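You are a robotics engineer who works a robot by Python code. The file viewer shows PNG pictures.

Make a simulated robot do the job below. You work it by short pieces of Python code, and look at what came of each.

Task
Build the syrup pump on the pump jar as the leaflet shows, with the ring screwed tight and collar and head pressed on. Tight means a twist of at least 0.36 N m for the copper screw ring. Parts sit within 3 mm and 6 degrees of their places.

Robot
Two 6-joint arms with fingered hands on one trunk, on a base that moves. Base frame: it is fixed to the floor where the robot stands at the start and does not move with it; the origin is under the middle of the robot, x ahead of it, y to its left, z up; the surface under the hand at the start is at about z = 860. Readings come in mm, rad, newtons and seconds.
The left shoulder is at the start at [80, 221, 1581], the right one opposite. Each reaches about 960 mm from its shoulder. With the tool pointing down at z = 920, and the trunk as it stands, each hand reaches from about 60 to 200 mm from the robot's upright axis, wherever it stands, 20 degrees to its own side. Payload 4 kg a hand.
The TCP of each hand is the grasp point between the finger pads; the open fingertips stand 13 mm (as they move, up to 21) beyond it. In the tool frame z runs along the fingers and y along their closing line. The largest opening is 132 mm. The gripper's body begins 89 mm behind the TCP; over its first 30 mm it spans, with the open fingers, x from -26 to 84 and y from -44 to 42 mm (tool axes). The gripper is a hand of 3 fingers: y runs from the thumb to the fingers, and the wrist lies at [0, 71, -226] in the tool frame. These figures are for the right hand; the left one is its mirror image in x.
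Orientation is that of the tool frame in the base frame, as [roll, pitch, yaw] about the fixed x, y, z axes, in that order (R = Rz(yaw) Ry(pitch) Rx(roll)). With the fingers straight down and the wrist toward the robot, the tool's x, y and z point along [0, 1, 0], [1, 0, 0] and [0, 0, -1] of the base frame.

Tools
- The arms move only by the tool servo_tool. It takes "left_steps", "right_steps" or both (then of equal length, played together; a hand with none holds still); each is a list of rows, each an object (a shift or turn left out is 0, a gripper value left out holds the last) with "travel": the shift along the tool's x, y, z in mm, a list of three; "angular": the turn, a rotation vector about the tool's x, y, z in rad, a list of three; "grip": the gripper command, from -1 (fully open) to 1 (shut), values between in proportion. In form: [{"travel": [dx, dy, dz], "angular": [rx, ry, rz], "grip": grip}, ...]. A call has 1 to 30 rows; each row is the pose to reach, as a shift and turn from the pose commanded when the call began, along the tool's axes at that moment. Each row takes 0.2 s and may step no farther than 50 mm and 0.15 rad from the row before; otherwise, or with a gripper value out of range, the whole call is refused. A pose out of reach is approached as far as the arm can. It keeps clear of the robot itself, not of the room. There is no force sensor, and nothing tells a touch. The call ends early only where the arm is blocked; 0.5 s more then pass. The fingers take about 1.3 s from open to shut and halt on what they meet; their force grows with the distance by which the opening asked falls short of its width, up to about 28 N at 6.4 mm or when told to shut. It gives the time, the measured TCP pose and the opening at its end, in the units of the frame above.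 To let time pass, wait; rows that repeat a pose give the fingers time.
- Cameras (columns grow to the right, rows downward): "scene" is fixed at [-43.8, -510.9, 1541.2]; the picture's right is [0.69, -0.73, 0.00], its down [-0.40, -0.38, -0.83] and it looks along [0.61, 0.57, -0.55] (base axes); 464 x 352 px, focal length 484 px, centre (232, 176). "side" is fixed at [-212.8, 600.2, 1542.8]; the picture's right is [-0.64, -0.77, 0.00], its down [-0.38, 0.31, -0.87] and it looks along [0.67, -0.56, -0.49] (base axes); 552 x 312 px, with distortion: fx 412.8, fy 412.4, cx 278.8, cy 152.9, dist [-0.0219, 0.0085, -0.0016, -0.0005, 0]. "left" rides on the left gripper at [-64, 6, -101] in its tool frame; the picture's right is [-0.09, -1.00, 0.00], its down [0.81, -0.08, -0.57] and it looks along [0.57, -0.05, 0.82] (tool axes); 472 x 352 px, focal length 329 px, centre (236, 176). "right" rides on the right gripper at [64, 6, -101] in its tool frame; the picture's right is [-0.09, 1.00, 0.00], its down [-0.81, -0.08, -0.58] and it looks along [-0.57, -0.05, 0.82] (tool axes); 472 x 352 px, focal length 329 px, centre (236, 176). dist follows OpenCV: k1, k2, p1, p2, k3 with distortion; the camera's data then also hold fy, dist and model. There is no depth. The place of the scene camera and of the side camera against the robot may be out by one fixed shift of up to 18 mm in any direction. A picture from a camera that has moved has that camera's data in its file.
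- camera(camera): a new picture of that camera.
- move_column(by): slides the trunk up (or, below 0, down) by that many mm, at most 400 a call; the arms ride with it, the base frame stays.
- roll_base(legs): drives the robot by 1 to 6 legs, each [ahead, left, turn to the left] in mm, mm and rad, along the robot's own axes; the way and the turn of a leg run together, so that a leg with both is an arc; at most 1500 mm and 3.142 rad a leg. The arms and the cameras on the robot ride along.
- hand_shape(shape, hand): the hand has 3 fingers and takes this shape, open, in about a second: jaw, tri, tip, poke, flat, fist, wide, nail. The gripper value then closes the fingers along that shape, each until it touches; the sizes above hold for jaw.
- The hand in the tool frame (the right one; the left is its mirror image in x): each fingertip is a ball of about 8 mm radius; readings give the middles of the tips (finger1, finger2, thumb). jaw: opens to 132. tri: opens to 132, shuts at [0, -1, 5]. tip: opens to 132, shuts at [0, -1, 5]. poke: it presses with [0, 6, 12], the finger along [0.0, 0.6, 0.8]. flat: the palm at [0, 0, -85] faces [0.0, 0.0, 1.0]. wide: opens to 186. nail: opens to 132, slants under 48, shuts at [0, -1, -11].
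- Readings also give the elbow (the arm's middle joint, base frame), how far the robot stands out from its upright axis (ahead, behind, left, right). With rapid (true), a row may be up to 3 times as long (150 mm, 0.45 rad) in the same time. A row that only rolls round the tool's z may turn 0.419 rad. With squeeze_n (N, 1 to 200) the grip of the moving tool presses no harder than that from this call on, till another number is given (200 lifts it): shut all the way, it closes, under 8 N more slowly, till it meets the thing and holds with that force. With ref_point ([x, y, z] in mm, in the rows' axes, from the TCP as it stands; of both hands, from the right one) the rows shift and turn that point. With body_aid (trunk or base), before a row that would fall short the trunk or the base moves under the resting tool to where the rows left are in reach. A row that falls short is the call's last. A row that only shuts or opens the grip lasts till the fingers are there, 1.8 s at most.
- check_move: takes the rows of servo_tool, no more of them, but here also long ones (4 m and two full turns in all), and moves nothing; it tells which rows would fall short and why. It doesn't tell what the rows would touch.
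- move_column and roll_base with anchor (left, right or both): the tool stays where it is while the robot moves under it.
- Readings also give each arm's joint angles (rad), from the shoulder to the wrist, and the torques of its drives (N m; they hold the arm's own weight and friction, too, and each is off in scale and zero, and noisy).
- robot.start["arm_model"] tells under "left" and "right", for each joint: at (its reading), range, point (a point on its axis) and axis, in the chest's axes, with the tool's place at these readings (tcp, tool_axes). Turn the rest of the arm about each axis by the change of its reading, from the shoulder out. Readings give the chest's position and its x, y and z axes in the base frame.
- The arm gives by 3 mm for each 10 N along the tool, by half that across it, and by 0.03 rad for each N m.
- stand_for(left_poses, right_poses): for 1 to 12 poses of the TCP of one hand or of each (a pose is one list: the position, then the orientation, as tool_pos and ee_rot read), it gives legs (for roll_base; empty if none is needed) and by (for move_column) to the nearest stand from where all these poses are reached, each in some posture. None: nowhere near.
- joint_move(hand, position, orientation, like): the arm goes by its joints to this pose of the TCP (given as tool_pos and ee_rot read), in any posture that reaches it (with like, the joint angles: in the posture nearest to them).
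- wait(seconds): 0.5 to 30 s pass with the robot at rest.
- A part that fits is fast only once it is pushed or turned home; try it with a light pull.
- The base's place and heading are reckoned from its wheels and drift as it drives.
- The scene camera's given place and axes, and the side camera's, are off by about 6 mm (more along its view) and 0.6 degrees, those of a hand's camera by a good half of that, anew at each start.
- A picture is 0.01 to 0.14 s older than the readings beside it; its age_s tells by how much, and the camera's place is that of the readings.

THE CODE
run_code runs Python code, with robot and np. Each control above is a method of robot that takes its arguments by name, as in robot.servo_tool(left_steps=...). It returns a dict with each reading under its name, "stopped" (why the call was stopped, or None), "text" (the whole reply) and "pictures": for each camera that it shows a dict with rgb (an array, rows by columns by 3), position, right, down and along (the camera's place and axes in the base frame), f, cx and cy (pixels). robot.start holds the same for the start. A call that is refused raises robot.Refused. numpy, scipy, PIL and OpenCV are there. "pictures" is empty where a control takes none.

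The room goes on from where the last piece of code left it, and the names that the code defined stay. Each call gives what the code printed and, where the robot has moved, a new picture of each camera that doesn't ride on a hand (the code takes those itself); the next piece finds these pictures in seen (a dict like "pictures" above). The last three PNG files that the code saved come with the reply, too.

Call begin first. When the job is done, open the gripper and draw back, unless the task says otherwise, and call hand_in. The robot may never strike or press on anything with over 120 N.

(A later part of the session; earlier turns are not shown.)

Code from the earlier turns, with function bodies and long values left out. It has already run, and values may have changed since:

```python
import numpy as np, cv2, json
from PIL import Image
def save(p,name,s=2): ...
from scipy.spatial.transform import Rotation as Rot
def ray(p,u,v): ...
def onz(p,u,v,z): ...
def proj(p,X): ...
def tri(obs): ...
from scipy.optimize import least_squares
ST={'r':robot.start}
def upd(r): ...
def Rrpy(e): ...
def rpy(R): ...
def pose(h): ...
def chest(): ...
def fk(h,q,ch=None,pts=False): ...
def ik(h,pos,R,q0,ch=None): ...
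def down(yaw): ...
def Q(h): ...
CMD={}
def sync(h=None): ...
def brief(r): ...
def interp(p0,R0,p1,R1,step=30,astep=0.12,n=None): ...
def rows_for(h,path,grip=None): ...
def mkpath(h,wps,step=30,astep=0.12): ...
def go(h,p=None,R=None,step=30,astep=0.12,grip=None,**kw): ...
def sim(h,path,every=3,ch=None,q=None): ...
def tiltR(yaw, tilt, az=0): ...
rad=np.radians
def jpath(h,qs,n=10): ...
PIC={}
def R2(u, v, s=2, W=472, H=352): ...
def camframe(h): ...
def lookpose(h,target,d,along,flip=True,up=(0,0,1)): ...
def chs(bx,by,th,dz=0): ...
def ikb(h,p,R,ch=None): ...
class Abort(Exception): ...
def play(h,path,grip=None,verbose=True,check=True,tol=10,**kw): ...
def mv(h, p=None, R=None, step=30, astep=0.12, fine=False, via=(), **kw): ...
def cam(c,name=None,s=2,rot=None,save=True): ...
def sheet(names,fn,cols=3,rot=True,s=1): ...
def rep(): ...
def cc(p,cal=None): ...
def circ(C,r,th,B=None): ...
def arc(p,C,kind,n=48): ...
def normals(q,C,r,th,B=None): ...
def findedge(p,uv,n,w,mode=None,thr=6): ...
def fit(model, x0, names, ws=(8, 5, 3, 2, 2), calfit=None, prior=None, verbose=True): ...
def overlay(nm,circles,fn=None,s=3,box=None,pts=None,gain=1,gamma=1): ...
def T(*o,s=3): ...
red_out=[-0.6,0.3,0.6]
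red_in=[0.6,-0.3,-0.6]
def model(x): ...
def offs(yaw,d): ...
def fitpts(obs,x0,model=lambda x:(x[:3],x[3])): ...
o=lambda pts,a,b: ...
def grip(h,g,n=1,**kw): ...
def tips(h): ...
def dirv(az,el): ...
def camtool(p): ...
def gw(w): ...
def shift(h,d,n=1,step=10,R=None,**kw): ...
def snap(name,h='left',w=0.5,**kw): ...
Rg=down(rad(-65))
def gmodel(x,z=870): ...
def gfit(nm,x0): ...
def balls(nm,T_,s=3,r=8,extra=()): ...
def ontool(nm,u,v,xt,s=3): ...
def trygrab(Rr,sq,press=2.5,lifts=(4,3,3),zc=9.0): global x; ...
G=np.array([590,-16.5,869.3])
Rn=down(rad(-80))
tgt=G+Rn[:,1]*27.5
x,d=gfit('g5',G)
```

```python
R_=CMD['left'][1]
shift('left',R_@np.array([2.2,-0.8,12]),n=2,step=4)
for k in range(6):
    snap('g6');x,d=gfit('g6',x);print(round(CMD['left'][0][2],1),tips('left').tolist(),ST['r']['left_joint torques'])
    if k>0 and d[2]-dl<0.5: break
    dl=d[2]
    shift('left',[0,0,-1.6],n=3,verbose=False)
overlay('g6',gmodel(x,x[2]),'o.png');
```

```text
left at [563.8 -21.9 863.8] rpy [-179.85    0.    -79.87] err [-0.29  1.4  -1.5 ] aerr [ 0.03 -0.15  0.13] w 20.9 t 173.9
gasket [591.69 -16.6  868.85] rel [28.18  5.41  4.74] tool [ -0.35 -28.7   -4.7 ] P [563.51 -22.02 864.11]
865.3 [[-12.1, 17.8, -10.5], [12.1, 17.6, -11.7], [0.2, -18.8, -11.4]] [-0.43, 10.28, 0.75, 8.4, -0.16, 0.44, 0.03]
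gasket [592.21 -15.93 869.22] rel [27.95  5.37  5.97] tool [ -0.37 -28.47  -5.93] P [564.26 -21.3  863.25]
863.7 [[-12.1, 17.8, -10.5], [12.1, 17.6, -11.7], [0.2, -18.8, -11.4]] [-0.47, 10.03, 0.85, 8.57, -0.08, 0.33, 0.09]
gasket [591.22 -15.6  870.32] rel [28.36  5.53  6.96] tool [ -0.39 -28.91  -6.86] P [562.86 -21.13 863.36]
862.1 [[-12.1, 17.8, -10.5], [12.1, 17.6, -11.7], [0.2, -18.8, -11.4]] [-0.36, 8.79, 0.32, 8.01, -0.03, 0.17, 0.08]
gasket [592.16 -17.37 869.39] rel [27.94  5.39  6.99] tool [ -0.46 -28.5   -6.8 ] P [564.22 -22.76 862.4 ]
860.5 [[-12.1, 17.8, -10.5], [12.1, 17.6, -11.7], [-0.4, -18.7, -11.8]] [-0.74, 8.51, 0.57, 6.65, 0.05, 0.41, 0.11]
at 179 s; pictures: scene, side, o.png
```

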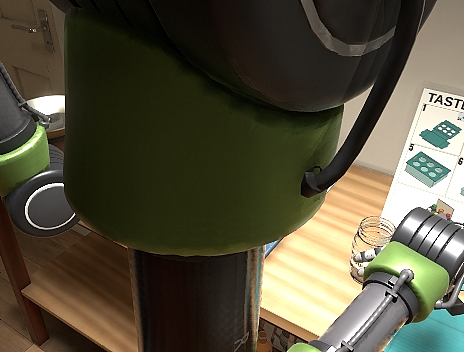

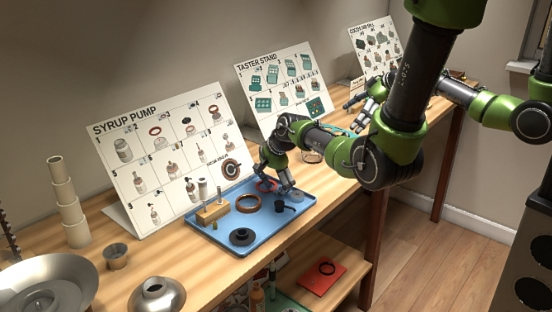

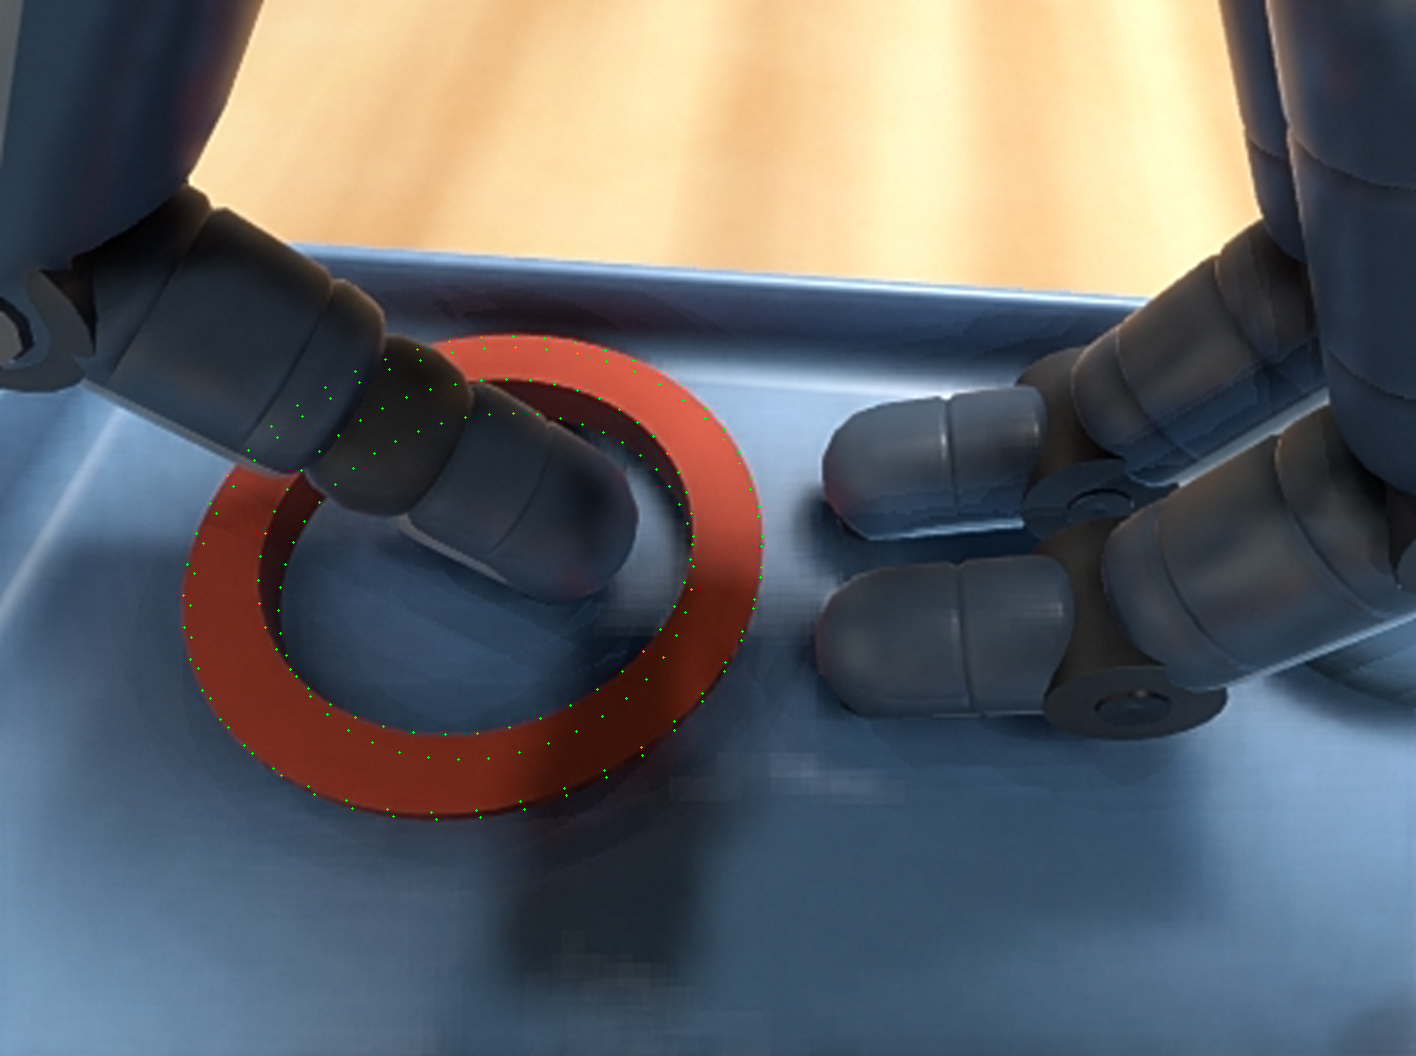

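```python
shift('left',[0,0,0.8],n=2)
r=grip('left',1,squeeze_n=5);r=grip('left',1,3);print(r['left_gripper_width'],tips('left').tolist())
snap('g3',w=0);x,d=gfit('g3',x)
shift('left',[0,0,6],n=1)
snap('g4',w=0);print(ST['r']['left_gripper_width'],tips('left').tolist())
snap('g5',w=1.5);print(ST['r']['left_gripper_width'],tips('left').tolist())
snap('g6',w=3);print(ST['r']['left_gripper_width'],tips('left').tolist())
sheet([overlay(n,[],s=2) for n in ('g3','g4','g5','g6')],'o.png',2,rot=False)
```

```text
left at [564.1 -23.2 863.1] rpy [-179.62   -0.17  -80.04] err [0.01 0.1  1.8 ] aerr [-0.1  -0.4  -0.04] w 21.3 t 179.2
3.8 [[-12.4, 8.7, -10.6], [11.7, 8.2, -10.9], [0.2, -10.9, -12.7]]
gasket [592.48 -15.63 871.16] rel [28.51  5.44  9.83] tool [ -0.46 -29.04  -9.79] P [563.97 -21.06 861.33]
left at [564.7 -21.8 867. ] rpy [-179.91   -0.11  -80.1 ] err [ 0.61  1.5  -0.3 ] aerr [-0.1  -0.11 -0.1 ] w 3.3 t 182.1
3.3 [[-12.4, 8.7, -10.6], [11.6, 7.1, -10.8], [0.2, -10.9, -12.7]]
3.3 [[-12.4, 8.7, -10.6], [11.6, 7.1, -10.8], [0.2, -10.9, -12.7]]
3.3 [[-12.4, 8.7, -10.6], [11.6, 7.1, -10.8], [0.2, -10.9, -12.7]]
at 187 s; pictures: scene, side, o.png
```

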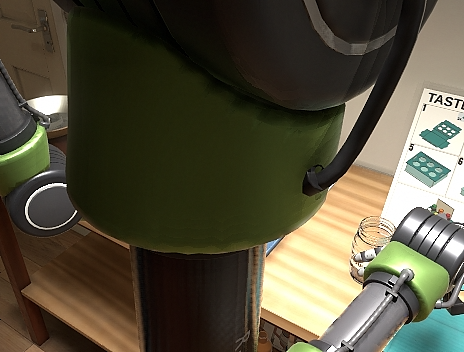

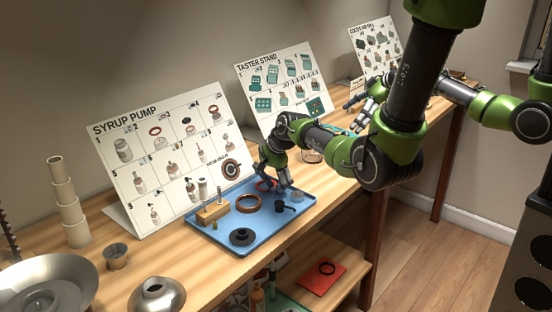

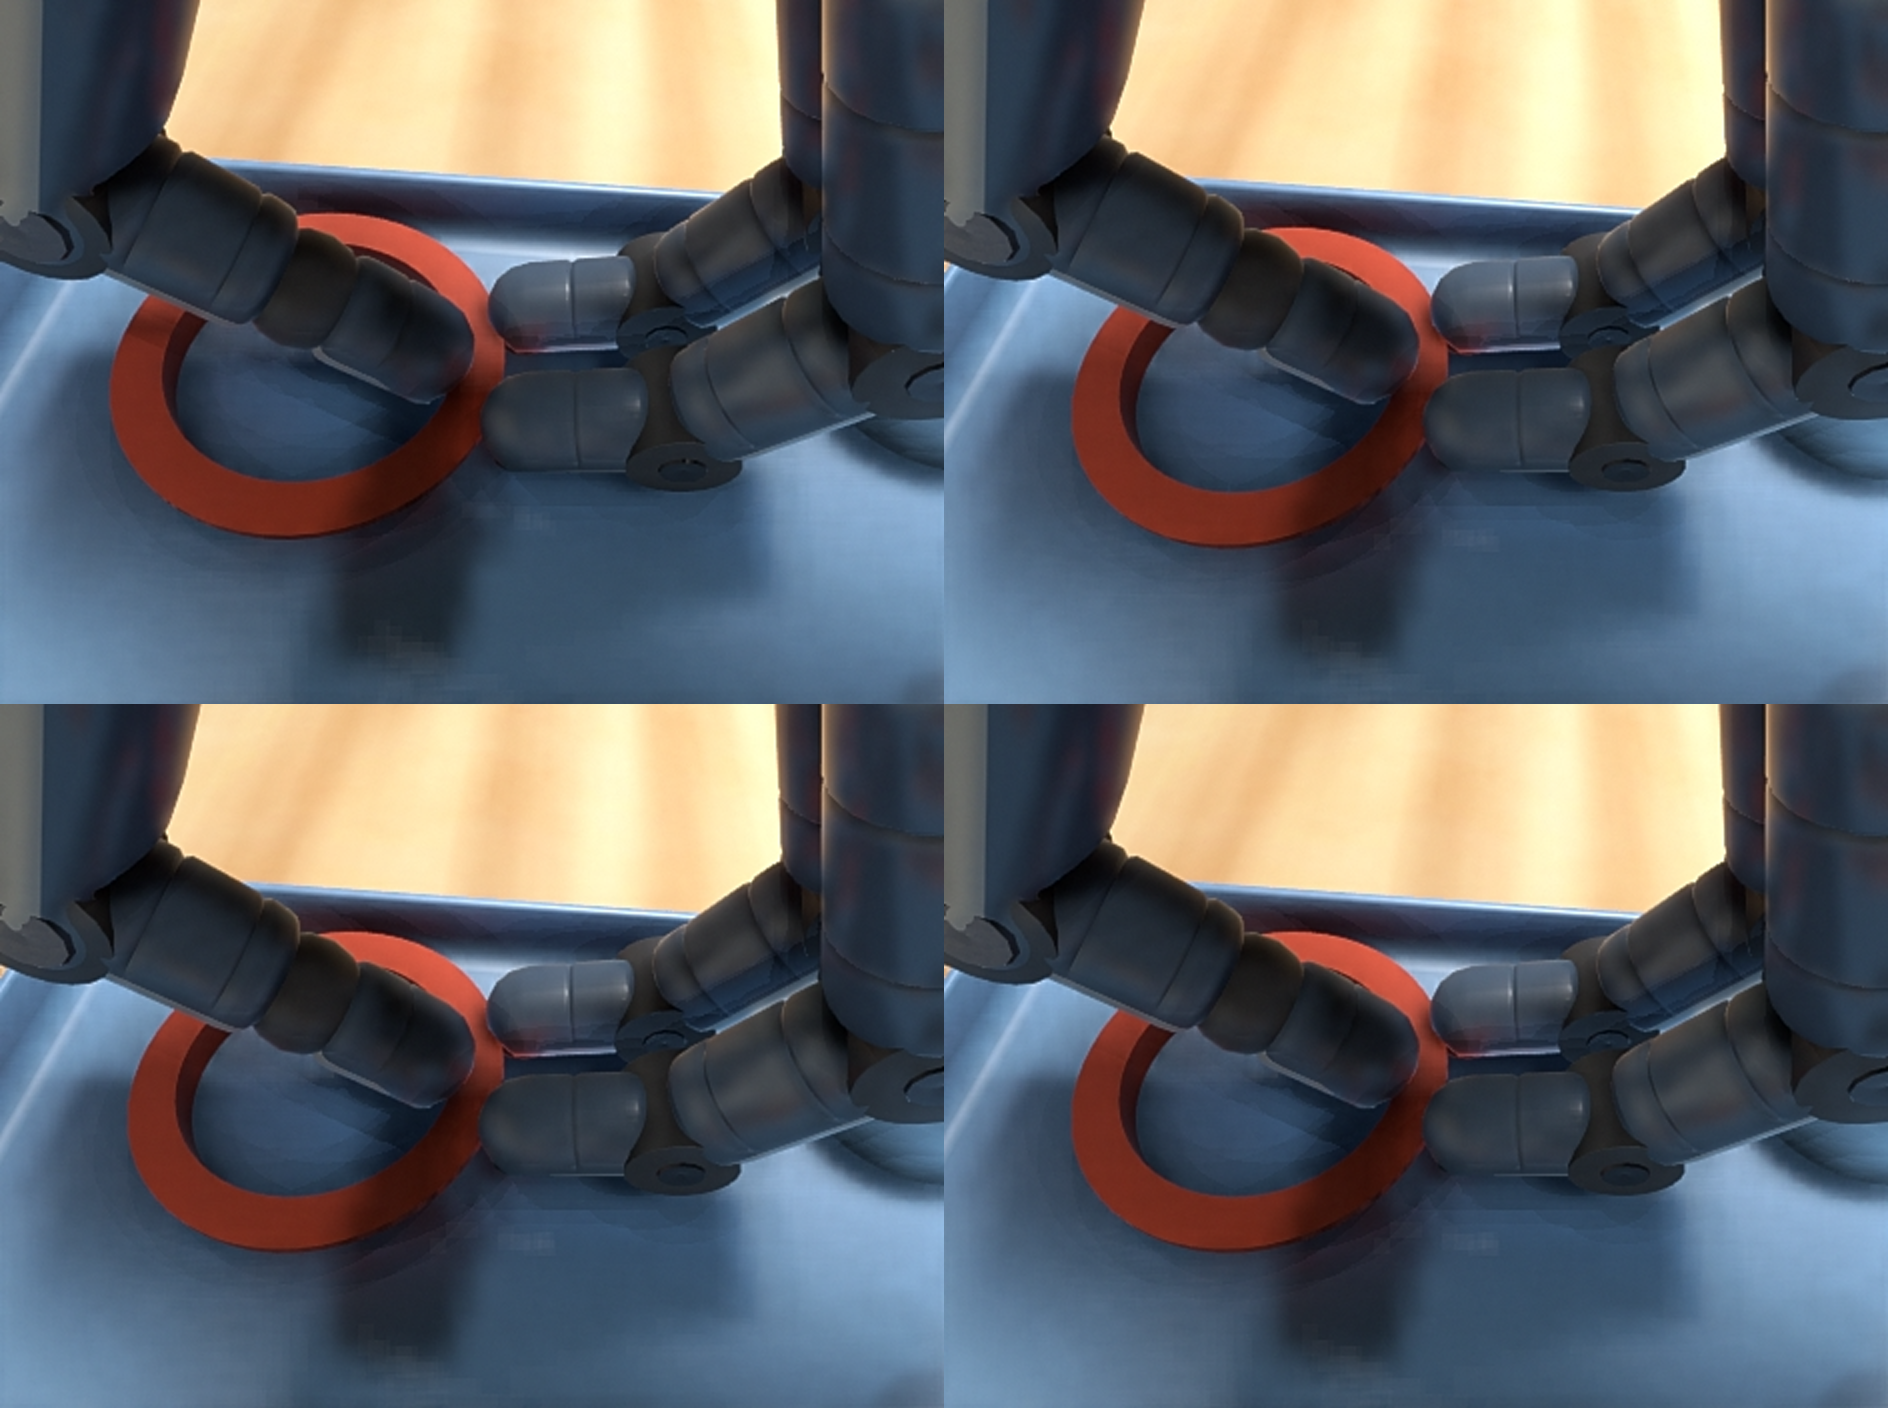

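```python
def Btilt(a,b): return Rot.from_rotvec([a/50,b/50,0]).as_matrix()
def gmodel6(x):
    B=Btilt(x[3],x[4]);C=np.array(x[:3]);n=B[:,2]
    return [(C,32.3,'far',red_out,None,B),(C,24.4,'near',red_in,None,B),(C-2*n,32.3,'near',red_out,None,B),(C-6.4*n,24.4,(-60,60),red_in,None,B)]
def gfit6(nm,x0,ws=(10,8,5,3,2,2)):
    x=fit(gmodel6,x0,[nm],ws=ws);P,R=camtool(PIC[nm]);n=Btilt(*x[3:5])[:,2]
    print(nm,'C',x[:3],'tool',R.T@(x[:3]-P),'n',n,'n tool',R.T@n,'tilt',np.degrees(np.arccos(n[2])));return x
x6=gfit6('g3',[592,-16,870,0,0]);x6=gfit6('g6',x6)
shift('left',[0,0,6],n=1);snap('g7');x6=gfit6('g7',x6+[0,0,3,0,0]);print(ST['r']['left_gripper_width'])
sheet([overlay('g7',gmodel6(x6),s=2)],'o.png',1,rot=False)
```

```text
med res {'g3': 0.2}
g3 C [592.79 -15.9  870.31] tool [ -0.14 -29.29  -8.94] n [-0.02  0.    1.  ] n tool [-0.    0.02 -1.  ] tilt 1.137915304600531
med res {'g6': 0.23}
g6 C [593.18 -15.94 871.35] tool [ -0.3  -29.41  -5.15] n [0.08 0.02 1.  ] n tool [-0.   -0.08 -1.  ] tilt 4.606277511830973
left at [564.4 -22.4 873.8] rpy [-179.91   -0.11  -80.1 ] err [0.31 0.9  0.5 ] aerr [-0.1  -0.11 -0.1 ] w 3.1 t 187.3
med res {'g7': 0.22}
g7 C [592.47 -15.95 874.77] tool [ -0.34 -28.99  -2.08] n [0.21 0.04 0.98] n tool [-0.   -0.21 -0.98] tilt 12.290693444274892
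3.1
at 188 s; pictures: scene, side, o.png
```

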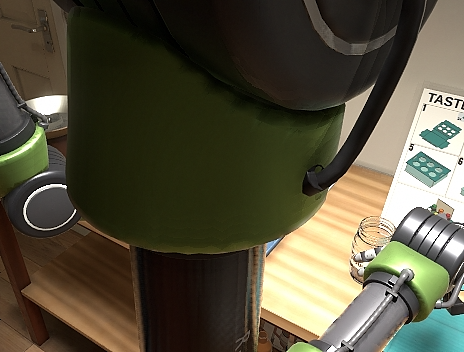

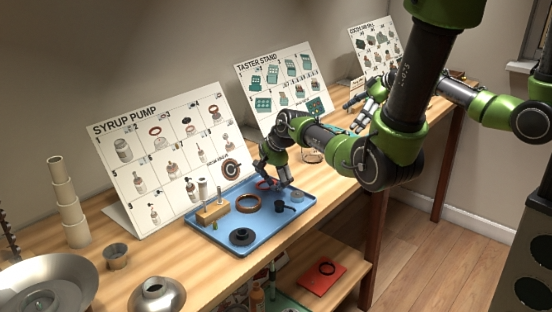

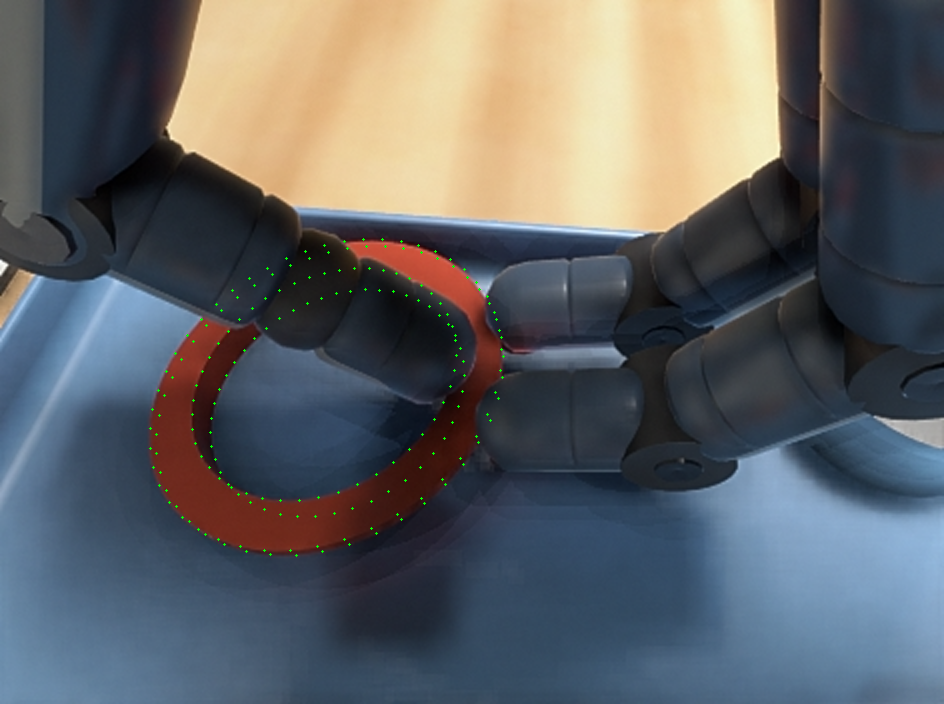

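```python
def linefit(names,x0,ts,mode):
    x=np.array(x0,float)
    def pts(x,t): return np.c_[590+t*np.cos(x[1]/100),x[0]+t*np.sin(x[1]/100),x[2]+0*t]
    for w in (12,6,3,2):
        obs=[]
        for nm in names:
            q=cc(PIC[nm]);uv=proj(q,pts(x,ts));n=proj(q,pts(x+[-0.5,0,0],ts))-uv;t=proj(q,pts(x,ts+1))-uv;t/=np.linalg.norm(t,axis=1)[:,None]
            n-=t*(n*t).sum(1)[:,None];n/=np.linalg.norm(n,axis=1)[:,None]
            e,ok=findedge(PIC[nm],uv,n,w,mode,thr=15);obs.append((q,ts[ok],e[ok],n[ok]))
        s=least_squares(lambda x:np.concatenate([((proj(q,pts(x,t))-e)*n).sum(1) for q,t,e,n in obs]),x,loss='cauchy');x=s.x
    print([(len(t),np.median(((proj(q,pts(x,t))-e)*n).sum(1)).round(1)) for q,t,e,n in obs if len(t)])
    return x
xr=linefit(['t4','t6','t5','c0','c1','c2','c3','c4','c7','g0','g2','t1','t3'],[-57,15.5,875],np.linspace(-120,45,40),[0.7,0.1,-0.5]);print(xr)
a=np.asarray(PIC['ro']['rgb'])[::-1,::-1][180:320,0:180];Image.fromarray(cv2.resize(a,None,fx=6,fy=6,interpolation=cv2.INTER_CUBIC)).save('o.png')
```

```text
[(40, np.float64(-0.6)), (40, np.float64(-0.3)), (5, np.float64(-1.0)), (40, np.float64(-0.7)), (40, np.float64(1.1)), (40, np.float64(0.5)), (29, np.float64(-0.3)), (37, np.float64(1.5)), (40, np.float64(0.2)), (15, np.float64(1.8)), (20, np.float64(-0.7)), (32, np.float64(0.2)), (21, np.float64(1.4))]
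[-59.06  16.67 874.21]
at 188 s; pictures: o.png
```

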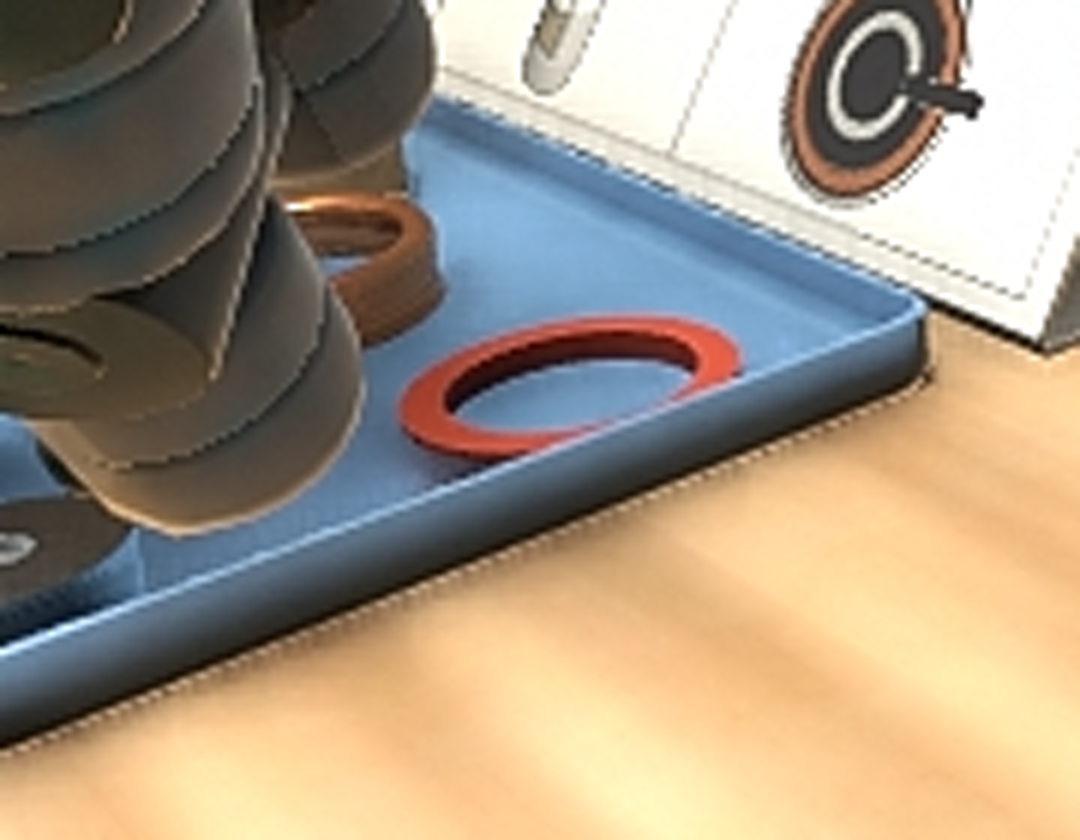

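```python
def about(h,C,ang,dz=0,astep=0.06):
    p0,R0=CMD[h];n=max(1,int(np.ceil(abs(ang)/astep)));C=np.array([C[0],C[1],0.]);path=[]
    for k in range(1,n+1):
        Z=Rot.from_rotvec([0,0,ang*k/n]).as_matrix();path.append((C+Z@(p0-C)+[0,0,dz*k/n],Z@R0))
    return path
shift('left',[0,0,4],n=1)
play('left',about('left',[592.5,-14],rad(89.5)))
snap('g7');P,R=camtool(PIC['g7'])
x6=gfit6('g7',np.r_[P+R@[0,-29,0],-15,-2]);print(ST['r']['left_gripper_width'])
cam('right','ro',save=False)
a=np.asarray(PIC['ro']['rgb'])[::-1,::-1][160:336,0:236]
sheet([overlay('g7',gmodel6(x6),s=2),cv2.resize(a,None,fx=4,fy=4,interpolation=cv2.INTER_CUBIC)],'o.png',2,rot=False)
```

```text
left at [565.1 -22.8 875.6] rpy [-179.91   -0.11  -80.1 ] err [ 1.01  0.5  -1.7 ] aerr [-0.1  -0.11 -0.1 ] w 1.2 t 188.8
left at [603.1 -42.3 876.2] rpy [179.79  -0.17   9.22] err [ 1.55  0.19 -1.1 ] aerr [-0.18 -0.2  -0.28] w 0.0 t 194.7
med res {'g7': 0.17}
g7 C [598.34 -12.99 875.03] tool [  0.65 -29.82   2.04] n [-0.03  0.23  0.97] n tool [ 0.01 -0.23 -0.97] tilt 13.508905418007895
0.0
at 195 s; pictures: scene, side, o.png
```

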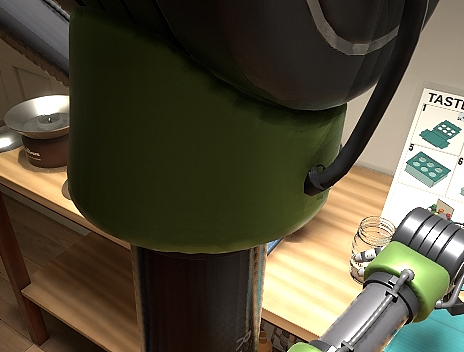

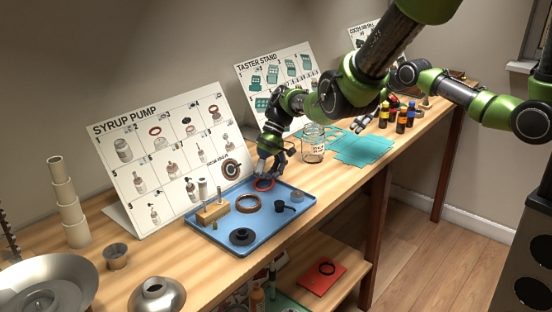

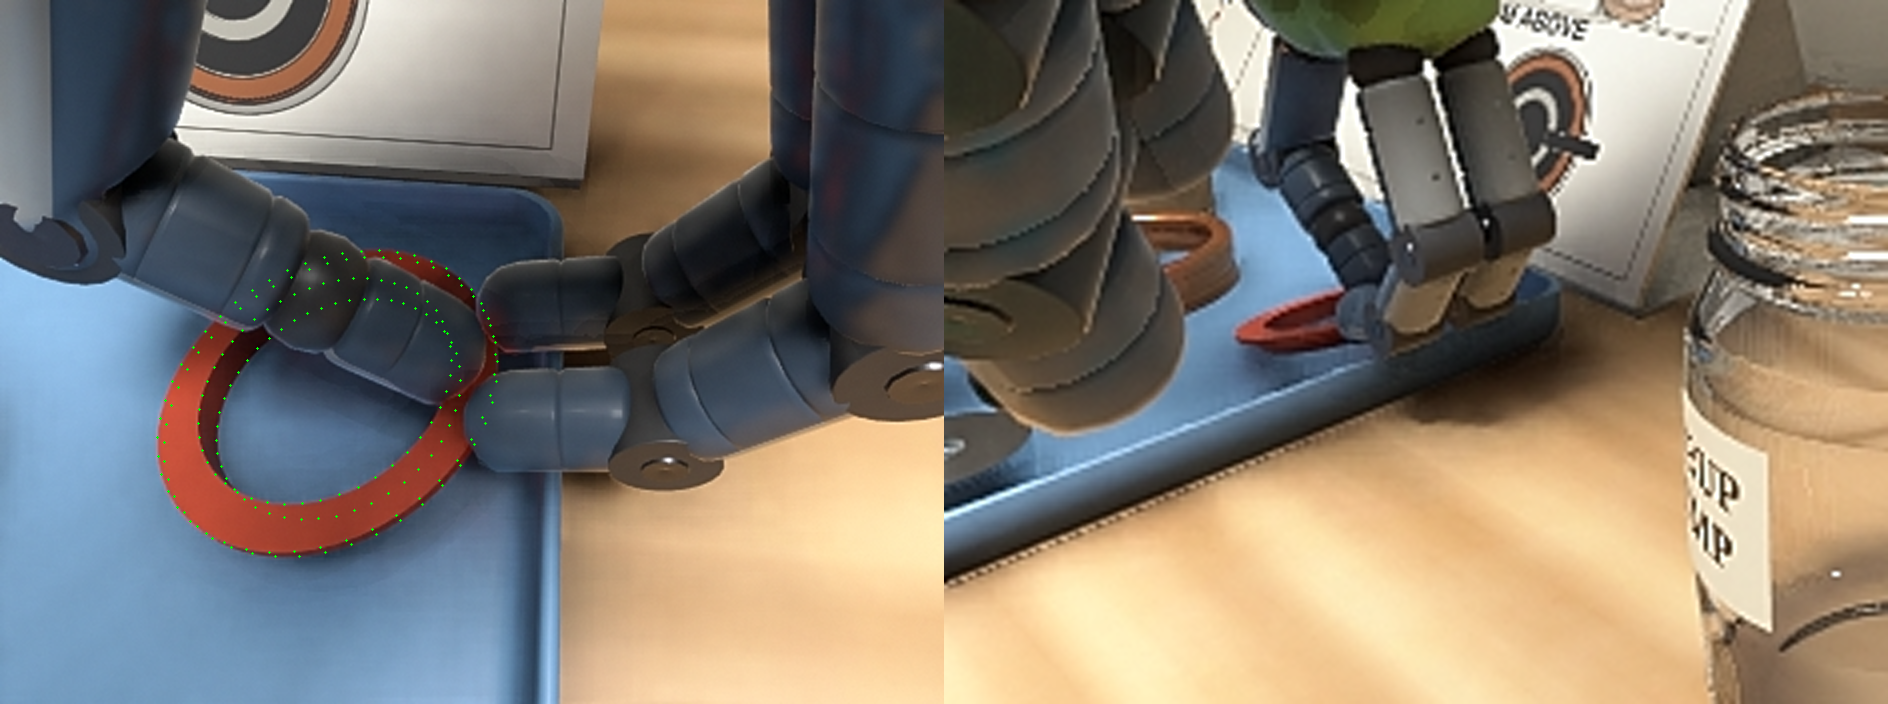

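```python
R_=CMD['left'][1]
shift('left',R_@np.array([0,15.5,-1.0]),n=1,step=4)
snap('g7',w=0);x6=gfit6('g7',x6+np.r_[R_@np.array([0,15.5,0]),0,0]);print(ST['r']['left_gripper_width'])
shift('left',[0,0,-2.5],n=1)
grip('left',gw(16),squeeze_n=5);grip('left',gw(16),2)
shift('left',[0,0,35],step=10)
snap('g8');x6=gfit6('g8',x6)
sheet([overlay('g7',[],s=2),overlay('g8',gmodel6(x6),s=2)],'o.png',2,rot=False)
```

```text
left at [604.  -56.8 877.5] rpy [179.85  -0.17   9.34] err [-0.11  0.98 -0.8 ] aerr [-0.12 -0.19 -0.16] w 0.0 t 196.3
med res {'g7': 0.21}
g7 C [599.8  -27.18 875.41] tool [  0.53 -29.88   2.29] n [-0.03  0.25  0.97] n tool [ 0.01 -0.25 -0.97] tilt 14.464283741116175
0.0
left at [604.2 -57.4 877.5] rpy [179.85  -0.17   9.34] err [0.09 0.38 1.7 ] aerr [-0.12 -0.19 -0.16] w 0.0 t 197.0
left at [603.5 -56.6 910.1] rpy [179.85  -0.17   9.22] err [-0.61  1.18 -0.7 ] aerr [-0.12 -0.19 -0.28] w 15.4 t 200.1
med res {'g8': 0.17}
g8 C [599.68 -26.59 872.75] tool [  0.48 -29.93  36.56] n [-0.03  0.17  0.98] n tool [ 0.   -0.17 -0.99] tilt 10.101109528487925
at 201 s; pictures: scene, side, o.png
```

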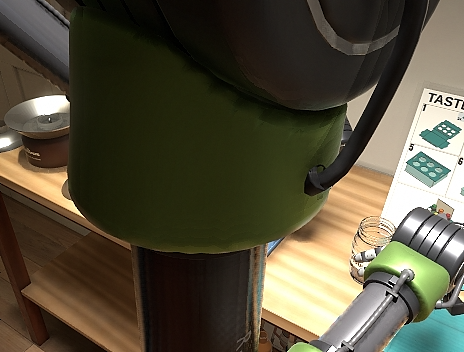

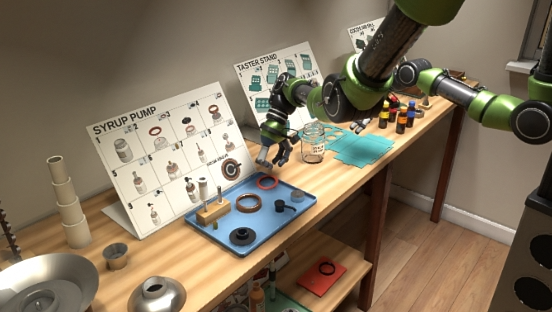

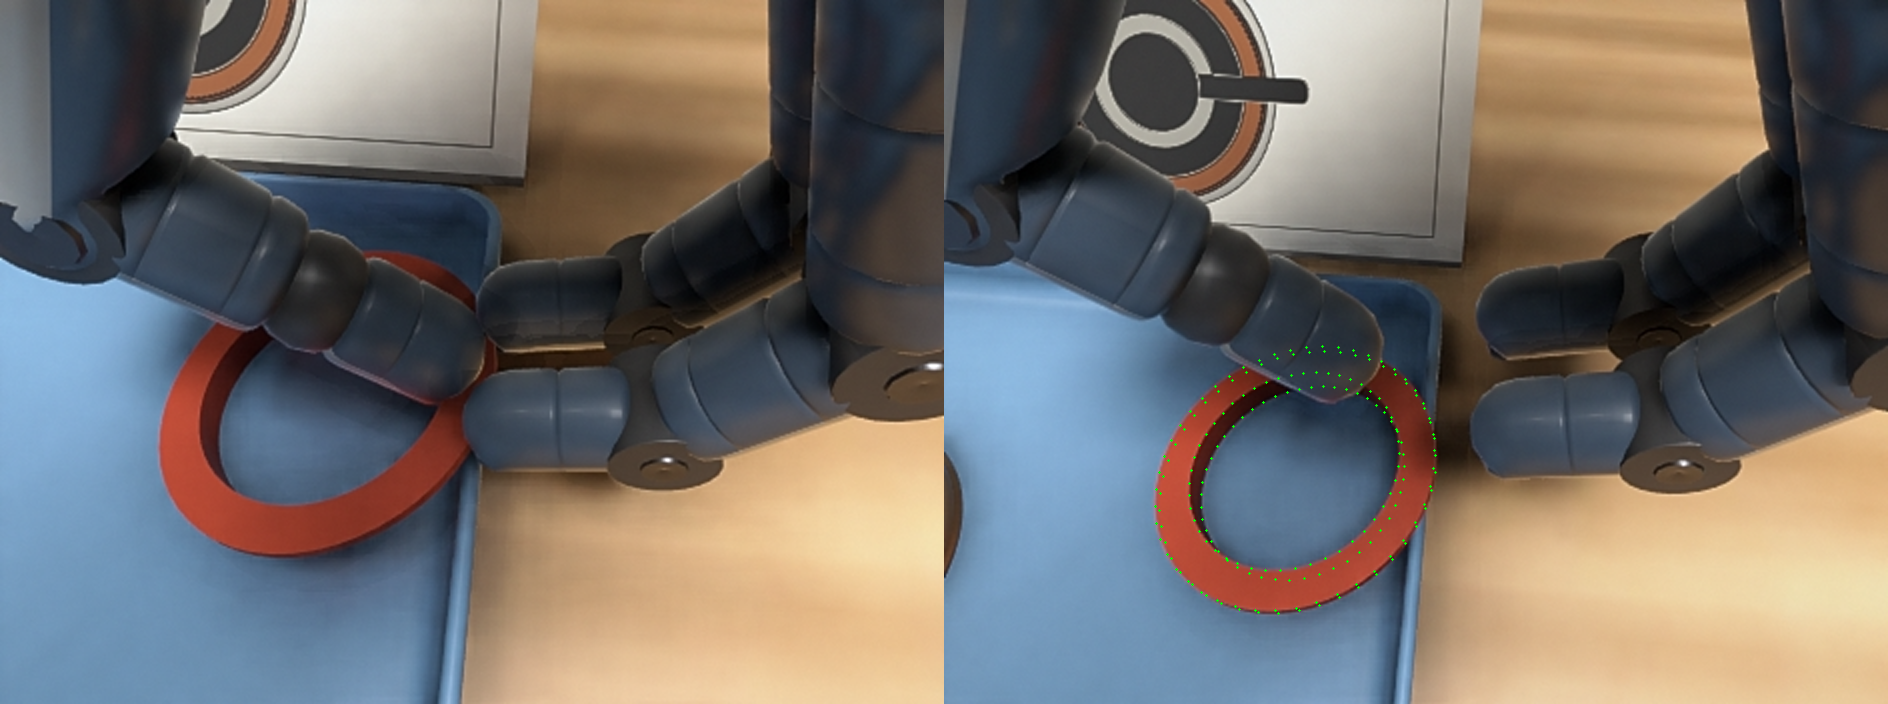

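```python
shift('left',[0,0,20],step=20)
upd(robot.hand_shape(shape='jaw',hand='left'));grip('left',gw(76),squeeze_n=30)
Rg=down(rad(-80.5))
mv('left',[596,-27,930],Rg);mv('left',[596,-27,898],Rg,step=12)
snap('g8');x6=gfit6('g8',x6)
e=dirv(9.55,0);C=x6[:3]
pts=[np.r_[(C+e*d+np.cross([0,0,1],e)*s)[:2],874.3] for d in (45,50,55,60) for s in (-15,0,15,30,45)]
overlay('g8',gmodel6(x6),'o.png',pts=pts);print(tips('left'))
```

```text
left at [604.8 -58.  930. ] rpy [179.85  -0.17   9.22] err [ 0.69 -0.22 -0.8 ] aerr [-0.12 -0.19 -0.28] w 15.4 t 201.6
left at [596.3 -25.9 931.8] rpy [179.85  -0.11 -80.5 ] err [0.3 1.1 1.8] aerr [-0.14  0.13 -0.  ] w 76.7 t 207.4
left at [595.5 -27.1 897.2] rpy [179.97  -0.11 -80.5 ] err [-0.5 -0.1 -0.8] aerr [-0.12  0.01 -0.  ] w 76.7 t 208.5
med res {'g8': 0.2}
g8 C [599.76 -25.54 872.55] tool [ 0.29 -5.13 22.67] n [-0.01  0.15  0.99] n tool [-0.15 -0.01 -0.99] tilt 8.553655967678312
[[-12.5  46.1   6.1]
 [ 12.   46.4   4.6]
 [  0.  -47.7   4.7]]
at 209 s; pictures: scene, side, o.png
```

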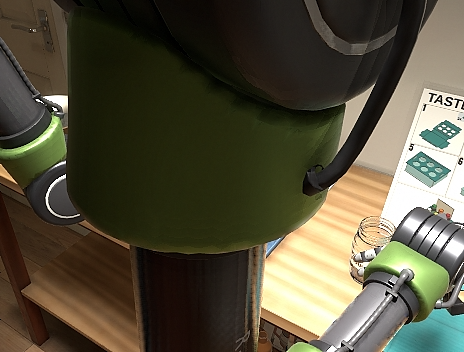

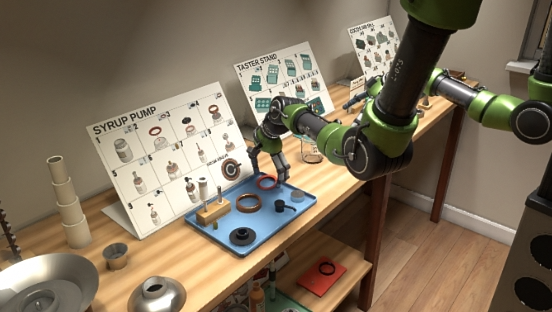

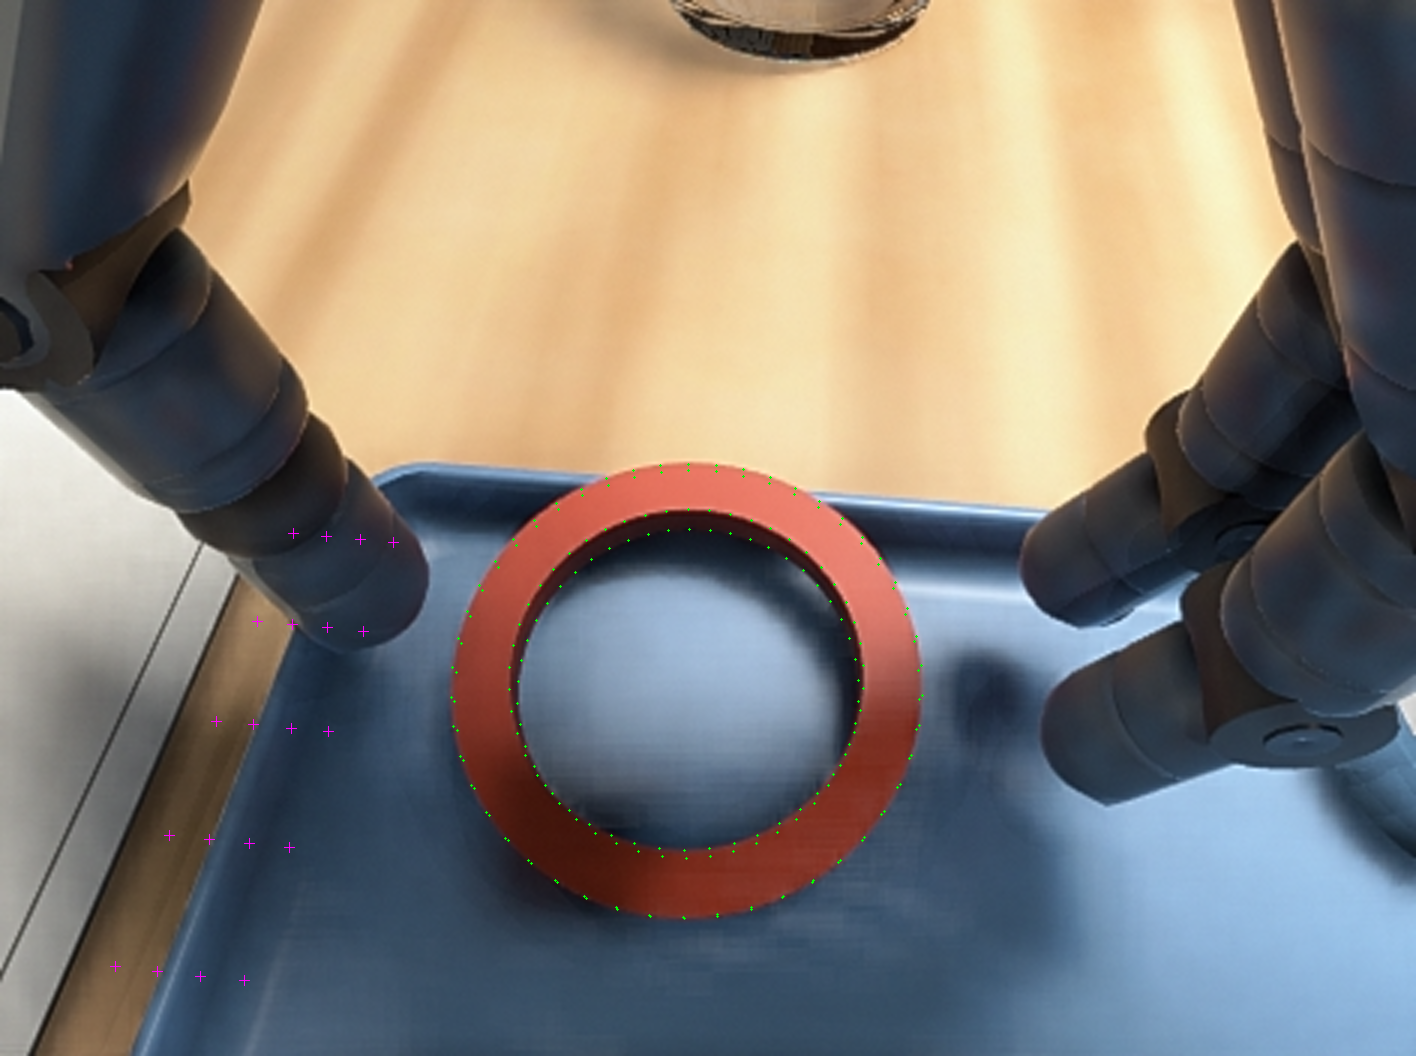

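```python
R_=CMD['left'][1]
shift('left',R_@np.array([0.3,0.8,15]),n=2,step=4)
shift('left',R_@np.array([0,3.5,0]),n=2,step=2)
snap('g7');x6=gfit6('g7',x6-[2,0,0,0,0]);P,R=camtool(PIC['g7']);t=R.T@(x6[:3]-P)
shift('left',R_@np.array([t[0],0,t[2]-4.7]),n=2,step=2)
r=grip('left',1,squeeze_n=5);r=grip('left',1,4);print(r['left_gripper_width'],tips('left').tolist())
snap('g3');x6=gfit6('g3',np.r_[P[:2],x6[2:]])
shift('left',R_@np.array([-1.5,0,-9]),n=1,step=3)
snap('g4');x6=gfit6('g4',x6+[0,1.5,8,0,0]);print(ST['r']['left_gripper_width'])
snap('g5',w=3);x6=gfit6('g5',x6);print(ST['r']['left_gripper_width'])
sheet([overlay(n,[],s=2) for n in ('g7','g3','g4','g5')],'o.png',2,rot=False)
```

```text
left at [594.3 -28.8 881.8] rpy [179.97  -0.11 -80.5 ] err [-0.96 -1.37 -1.2 ] aerr [-0.12  0.01 -0.  ] w 76.5 t 210.3
left at [590.6 -28.6 881.3] rpy [-179.79   -0.11  -80.5 ] err [-1.21 -0.59 -1.7 ] aerr [-0.08 -0.22 -0.  ] w 76.5 t 211.1
med res {'g7': 0.22}
g7 C [596.02 -27.18 873.52] tool [ 0.36 -5.97  7.27] n [-0.02  0.16  0.99] n tool [-0.16 -0.01 -0.99] tilt 9.320484547023746
left at [590.4 -28.8 880.3] rpy [-179.91   -0.11  -80.5 ] err [-1.47 -0.44 -0.13] aerr [-0.1  -0.11 -0.  ] w 76.5 t 212.7
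58.5 [[-12.2, 38.9, 6.0], [11.2, 37.0, 4.6], [0.1, -37.8, 3.9]]
med res {'g3': 0.22}
g3 C [589.42 -27.35 875.32] tool [-0.64  1.05  3.72] n [-0.03  0.2   0.98] n tool [-0.2  -0.   -0.98] tilt 11.775799727246289
left at [591.2 -26.5 888.9] rpy [-179.79   -0.11  -80.5 ] err [-0.42  0.38 -0.53] aerr [-0.08 -0.22 -0.  ] w 58.4 t 216.9
med res {'g4': 0.23}
g4 C [587.48 -25.96 885.03] tool [-0.68  0.97  3.76] n [-0.02  0.22  0.98] n tool [-0.22 -0.01 -0.98] tilt 12.785228105357437
58.4
med res {'g5': 0.23}
g5 C [587.43 -25.84 884.95] tool [-0.69  1.    3.74] n [-0.02  0.22  0.98] n tool [-0.22 -0.01 -0.98] tilt 12.737760412698373
58.4
at 220 s; pictures: scene, side, o.png
```

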